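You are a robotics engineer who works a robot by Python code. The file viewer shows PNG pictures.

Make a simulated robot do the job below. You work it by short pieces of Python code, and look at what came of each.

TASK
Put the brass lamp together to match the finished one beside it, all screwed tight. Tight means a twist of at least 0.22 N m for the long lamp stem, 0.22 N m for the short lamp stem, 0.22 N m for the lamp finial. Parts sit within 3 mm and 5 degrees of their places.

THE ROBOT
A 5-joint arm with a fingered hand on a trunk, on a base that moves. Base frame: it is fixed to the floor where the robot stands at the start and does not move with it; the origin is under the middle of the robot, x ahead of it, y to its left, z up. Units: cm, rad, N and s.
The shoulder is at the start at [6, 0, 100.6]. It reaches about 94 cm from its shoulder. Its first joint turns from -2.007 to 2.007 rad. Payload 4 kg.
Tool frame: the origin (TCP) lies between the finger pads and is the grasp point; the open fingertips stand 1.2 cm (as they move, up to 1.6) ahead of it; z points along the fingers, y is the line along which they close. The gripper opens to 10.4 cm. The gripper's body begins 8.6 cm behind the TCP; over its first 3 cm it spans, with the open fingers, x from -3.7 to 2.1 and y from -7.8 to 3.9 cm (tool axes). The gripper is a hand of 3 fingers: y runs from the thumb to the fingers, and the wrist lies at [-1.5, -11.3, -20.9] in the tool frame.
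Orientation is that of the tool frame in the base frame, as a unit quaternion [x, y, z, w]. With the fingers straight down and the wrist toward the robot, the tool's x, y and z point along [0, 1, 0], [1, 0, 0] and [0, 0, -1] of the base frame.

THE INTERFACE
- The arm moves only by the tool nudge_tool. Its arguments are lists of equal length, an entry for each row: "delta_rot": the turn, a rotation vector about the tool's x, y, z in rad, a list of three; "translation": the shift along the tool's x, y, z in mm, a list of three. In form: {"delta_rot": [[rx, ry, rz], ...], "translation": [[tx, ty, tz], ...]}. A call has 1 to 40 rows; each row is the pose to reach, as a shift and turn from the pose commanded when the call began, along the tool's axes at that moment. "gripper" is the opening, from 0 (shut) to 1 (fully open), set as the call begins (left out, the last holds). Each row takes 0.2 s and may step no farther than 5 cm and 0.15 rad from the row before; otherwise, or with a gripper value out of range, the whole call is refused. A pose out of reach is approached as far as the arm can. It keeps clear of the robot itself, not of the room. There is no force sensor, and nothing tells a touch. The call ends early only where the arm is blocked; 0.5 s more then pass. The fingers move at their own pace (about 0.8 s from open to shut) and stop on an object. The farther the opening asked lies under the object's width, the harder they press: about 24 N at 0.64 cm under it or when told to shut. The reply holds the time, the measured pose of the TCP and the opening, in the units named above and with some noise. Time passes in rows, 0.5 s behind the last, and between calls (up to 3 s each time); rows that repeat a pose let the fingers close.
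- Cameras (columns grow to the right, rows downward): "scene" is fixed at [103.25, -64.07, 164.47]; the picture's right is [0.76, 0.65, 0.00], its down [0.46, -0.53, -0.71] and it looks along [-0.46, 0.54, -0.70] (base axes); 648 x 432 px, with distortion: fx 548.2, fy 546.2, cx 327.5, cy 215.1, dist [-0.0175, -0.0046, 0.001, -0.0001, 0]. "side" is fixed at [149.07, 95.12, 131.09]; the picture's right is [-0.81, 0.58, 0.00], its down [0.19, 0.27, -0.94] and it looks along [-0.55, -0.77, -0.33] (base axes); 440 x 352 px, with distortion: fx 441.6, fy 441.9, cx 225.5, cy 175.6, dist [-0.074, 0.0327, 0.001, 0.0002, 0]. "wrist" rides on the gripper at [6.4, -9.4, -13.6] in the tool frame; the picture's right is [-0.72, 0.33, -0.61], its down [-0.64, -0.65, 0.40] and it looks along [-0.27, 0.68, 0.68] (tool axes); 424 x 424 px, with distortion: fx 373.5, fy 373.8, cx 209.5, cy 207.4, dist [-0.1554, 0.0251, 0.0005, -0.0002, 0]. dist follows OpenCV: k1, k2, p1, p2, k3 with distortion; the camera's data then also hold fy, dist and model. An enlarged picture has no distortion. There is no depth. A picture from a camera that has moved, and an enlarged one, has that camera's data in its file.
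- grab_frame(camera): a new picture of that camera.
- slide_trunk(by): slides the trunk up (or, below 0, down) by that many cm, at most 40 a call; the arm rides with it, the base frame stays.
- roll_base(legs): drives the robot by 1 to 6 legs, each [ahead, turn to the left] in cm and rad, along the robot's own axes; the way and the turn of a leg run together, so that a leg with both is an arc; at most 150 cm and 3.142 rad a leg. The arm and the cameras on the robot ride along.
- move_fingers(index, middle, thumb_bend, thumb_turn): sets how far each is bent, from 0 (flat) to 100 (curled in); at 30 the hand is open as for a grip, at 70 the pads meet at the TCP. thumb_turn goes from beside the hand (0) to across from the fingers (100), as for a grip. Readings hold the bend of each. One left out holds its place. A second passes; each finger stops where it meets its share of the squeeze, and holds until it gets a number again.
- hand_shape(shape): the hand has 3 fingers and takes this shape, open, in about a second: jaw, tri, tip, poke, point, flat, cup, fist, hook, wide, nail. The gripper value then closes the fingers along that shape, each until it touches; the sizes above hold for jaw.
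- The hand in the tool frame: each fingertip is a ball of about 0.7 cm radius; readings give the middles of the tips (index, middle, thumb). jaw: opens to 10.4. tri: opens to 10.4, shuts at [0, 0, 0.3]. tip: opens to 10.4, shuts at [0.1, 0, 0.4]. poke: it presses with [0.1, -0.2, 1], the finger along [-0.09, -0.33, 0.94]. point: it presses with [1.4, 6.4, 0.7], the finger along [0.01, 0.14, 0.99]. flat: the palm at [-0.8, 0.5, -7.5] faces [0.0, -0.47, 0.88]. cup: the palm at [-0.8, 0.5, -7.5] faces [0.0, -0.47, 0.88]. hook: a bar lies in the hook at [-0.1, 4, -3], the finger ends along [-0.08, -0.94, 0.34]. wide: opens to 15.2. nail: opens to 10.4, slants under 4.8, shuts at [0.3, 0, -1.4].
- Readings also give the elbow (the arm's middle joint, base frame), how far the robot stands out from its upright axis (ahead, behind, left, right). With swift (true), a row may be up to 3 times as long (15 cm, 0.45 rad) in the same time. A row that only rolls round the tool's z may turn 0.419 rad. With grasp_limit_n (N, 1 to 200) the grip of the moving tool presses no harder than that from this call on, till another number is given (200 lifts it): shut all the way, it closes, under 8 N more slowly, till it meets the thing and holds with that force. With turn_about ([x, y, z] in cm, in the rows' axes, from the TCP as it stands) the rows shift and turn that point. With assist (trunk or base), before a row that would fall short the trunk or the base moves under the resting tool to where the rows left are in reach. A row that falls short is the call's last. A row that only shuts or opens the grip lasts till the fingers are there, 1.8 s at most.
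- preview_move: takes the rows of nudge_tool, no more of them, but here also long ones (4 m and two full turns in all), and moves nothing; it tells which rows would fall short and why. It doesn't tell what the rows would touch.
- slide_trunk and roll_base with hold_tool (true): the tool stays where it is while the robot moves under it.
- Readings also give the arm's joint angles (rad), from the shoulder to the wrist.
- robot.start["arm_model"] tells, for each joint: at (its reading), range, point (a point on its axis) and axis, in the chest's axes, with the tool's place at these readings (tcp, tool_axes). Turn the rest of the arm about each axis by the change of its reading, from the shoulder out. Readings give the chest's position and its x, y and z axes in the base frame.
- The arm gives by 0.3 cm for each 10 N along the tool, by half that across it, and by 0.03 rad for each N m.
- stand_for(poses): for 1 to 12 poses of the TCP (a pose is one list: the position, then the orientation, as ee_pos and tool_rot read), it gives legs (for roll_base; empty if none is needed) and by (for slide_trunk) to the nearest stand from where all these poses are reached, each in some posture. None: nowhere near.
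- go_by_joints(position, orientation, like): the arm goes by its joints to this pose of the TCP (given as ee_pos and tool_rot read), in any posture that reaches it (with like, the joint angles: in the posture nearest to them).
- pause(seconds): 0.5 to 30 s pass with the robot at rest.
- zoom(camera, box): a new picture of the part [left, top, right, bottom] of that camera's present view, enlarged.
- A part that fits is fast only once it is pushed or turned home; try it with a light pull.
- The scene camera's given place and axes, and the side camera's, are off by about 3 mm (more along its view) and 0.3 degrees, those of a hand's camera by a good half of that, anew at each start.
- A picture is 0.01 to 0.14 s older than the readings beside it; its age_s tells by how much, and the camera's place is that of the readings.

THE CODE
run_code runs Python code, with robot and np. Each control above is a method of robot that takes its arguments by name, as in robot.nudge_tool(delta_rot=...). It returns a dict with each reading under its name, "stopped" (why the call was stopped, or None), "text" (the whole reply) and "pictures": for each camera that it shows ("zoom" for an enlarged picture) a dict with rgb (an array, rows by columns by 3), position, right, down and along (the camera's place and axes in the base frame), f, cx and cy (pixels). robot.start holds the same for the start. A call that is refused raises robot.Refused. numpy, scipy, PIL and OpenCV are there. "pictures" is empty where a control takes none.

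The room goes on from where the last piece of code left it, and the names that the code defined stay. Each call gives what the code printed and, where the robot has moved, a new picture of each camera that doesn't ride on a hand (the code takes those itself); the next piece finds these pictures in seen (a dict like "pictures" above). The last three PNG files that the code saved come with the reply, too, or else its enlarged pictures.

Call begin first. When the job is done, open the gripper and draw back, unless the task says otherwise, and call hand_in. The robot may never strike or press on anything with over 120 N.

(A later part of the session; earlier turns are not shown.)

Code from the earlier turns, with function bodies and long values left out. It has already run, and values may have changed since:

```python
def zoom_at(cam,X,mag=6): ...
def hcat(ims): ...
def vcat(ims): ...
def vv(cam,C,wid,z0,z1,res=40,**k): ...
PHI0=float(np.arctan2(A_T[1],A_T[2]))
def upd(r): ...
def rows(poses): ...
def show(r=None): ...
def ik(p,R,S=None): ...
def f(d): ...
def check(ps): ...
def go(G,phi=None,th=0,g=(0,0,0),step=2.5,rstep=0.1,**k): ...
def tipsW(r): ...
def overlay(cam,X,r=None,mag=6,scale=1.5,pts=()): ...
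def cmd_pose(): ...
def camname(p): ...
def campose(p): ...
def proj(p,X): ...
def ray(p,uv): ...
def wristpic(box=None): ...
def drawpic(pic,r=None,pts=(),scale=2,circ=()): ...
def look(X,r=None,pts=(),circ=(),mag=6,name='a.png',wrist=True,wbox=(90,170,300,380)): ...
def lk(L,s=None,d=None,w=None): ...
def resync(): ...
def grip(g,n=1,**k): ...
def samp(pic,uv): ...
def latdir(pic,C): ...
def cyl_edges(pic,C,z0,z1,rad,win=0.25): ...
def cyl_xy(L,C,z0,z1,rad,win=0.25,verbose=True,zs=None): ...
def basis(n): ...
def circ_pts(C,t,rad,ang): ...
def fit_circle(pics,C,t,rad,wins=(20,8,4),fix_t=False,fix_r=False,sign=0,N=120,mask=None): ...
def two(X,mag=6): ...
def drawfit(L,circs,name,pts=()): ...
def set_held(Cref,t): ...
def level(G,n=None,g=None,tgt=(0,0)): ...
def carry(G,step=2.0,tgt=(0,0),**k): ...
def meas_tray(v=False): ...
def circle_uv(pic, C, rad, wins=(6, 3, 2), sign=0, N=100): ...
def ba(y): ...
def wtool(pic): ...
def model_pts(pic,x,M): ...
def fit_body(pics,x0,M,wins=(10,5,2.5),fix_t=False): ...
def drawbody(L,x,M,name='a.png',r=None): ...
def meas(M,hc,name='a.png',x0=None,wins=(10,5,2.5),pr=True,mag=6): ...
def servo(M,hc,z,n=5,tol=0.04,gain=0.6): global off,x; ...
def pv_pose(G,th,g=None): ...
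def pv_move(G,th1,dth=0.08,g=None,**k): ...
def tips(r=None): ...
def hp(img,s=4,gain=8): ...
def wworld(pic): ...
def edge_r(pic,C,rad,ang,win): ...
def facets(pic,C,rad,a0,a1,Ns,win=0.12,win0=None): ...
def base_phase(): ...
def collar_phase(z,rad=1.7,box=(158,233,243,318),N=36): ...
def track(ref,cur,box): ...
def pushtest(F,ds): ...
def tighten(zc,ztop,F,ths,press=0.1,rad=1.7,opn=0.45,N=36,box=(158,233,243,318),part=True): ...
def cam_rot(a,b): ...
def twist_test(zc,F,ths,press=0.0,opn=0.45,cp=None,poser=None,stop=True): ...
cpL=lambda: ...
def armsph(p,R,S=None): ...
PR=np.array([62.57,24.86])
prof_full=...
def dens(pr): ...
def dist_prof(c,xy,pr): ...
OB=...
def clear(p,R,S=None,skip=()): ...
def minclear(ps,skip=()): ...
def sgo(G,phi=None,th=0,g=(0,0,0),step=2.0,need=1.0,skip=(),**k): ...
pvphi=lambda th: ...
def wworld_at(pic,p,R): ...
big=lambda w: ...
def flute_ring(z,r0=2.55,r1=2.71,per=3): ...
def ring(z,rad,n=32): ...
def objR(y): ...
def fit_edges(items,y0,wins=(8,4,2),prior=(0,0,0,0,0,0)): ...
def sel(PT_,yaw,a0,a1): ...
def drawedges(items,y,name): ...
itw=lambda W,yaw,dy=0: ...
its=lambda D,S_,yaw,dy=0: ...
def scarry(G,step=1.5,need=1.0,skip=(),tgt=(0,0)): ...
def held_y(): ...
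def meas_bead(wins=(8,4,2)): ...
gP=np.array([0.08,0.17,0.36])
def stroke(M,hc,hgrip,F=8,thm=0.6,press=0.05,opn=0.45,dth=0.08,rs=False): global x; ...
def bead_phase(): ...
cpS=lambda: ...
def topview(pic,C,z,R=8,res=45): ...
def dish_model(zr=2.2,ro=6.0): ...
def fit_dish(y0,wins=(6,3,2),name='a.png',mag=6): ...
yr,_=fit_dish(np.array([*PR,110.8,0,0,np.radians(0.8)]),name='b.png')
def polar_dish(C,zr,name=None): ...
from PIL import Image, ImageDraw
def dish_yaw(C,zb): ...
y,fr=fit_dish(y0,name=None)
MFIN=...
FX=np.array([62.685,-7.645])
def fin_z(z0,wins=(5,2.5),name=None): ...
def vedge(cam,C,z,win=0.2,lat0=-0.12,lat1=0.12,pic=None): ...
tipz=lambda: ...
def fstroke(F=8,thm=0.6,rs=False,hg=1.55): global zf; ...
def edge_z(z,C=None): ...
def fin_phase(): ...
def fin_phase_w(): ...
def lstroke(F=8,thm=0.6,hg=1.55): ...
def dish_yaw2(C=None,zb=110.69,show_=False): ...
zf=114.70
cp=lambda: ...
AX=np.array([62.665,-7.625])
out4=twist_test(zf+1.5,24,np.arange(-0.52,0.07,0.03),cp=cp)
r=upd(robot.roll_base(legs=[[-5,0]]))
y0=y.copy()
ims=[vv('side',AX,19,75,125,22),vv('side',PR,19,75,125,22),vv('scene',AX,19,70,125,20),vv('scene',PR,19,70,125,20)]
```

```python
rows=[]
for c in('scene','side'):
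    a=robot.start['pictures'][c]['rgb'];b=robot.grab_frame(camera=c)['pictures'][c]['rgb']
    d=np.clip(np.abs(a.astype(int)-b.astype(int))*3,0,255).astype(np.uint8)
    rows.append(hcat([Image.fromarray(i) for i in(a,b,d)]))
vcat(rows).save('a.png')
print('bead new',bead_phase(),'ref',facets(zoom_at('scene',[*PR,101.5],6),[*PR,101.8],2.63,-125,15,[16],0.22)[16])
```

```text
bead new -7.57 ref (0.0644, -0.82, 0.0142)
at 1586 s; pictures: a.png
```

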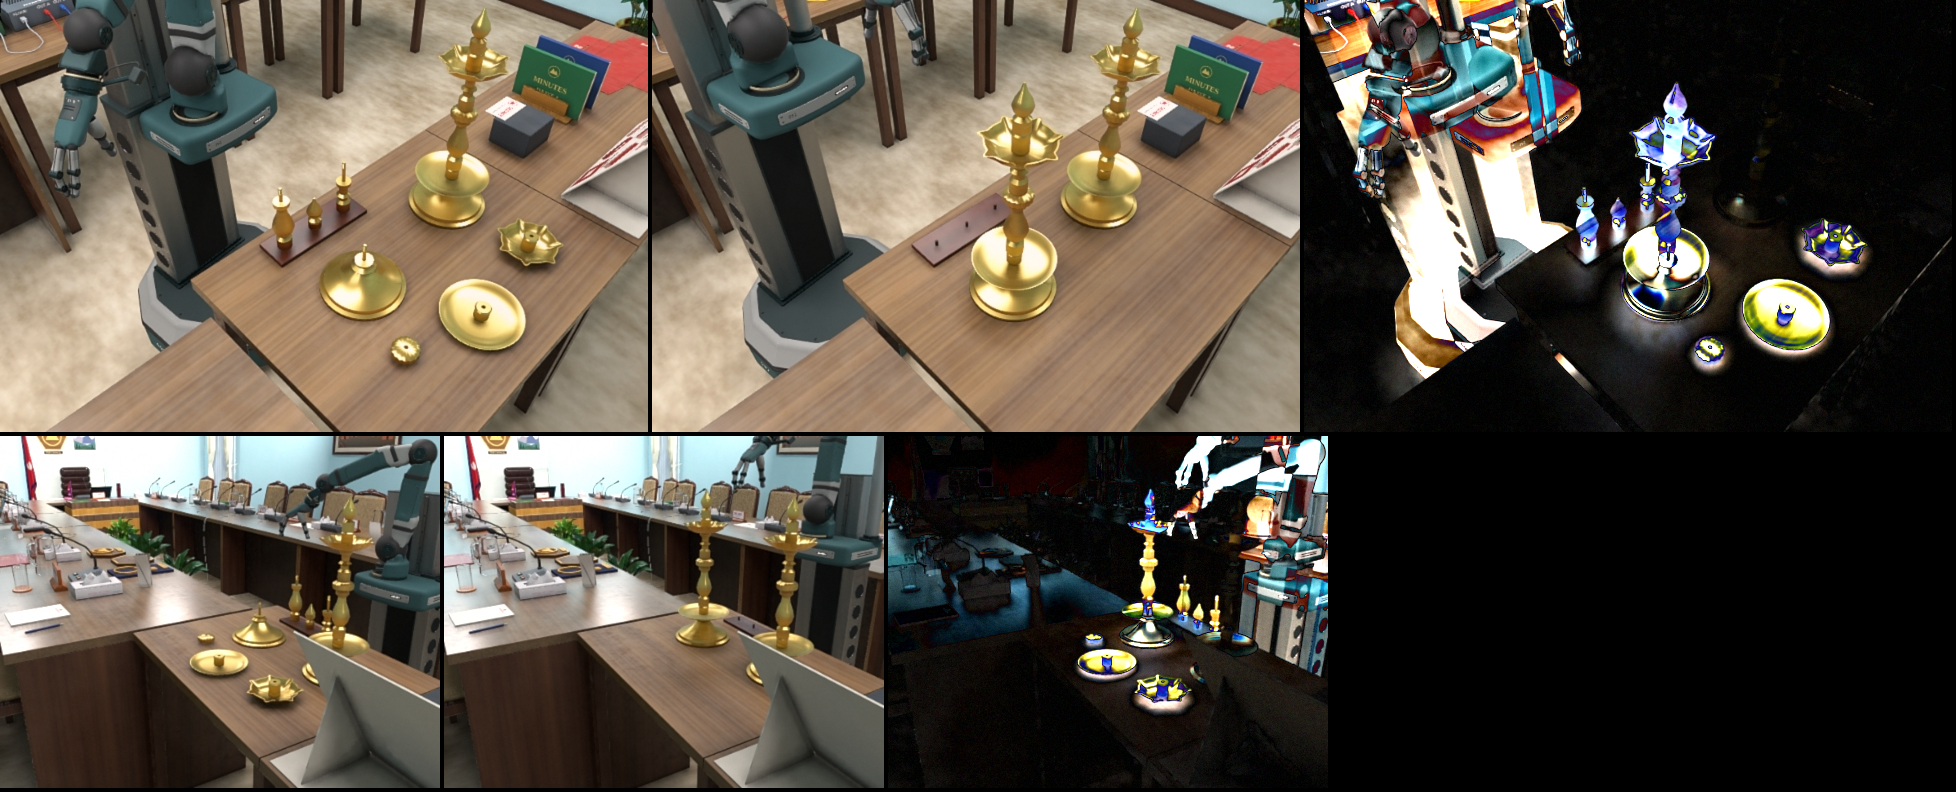

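Request:
hand_in()

```text
Handed in.
```

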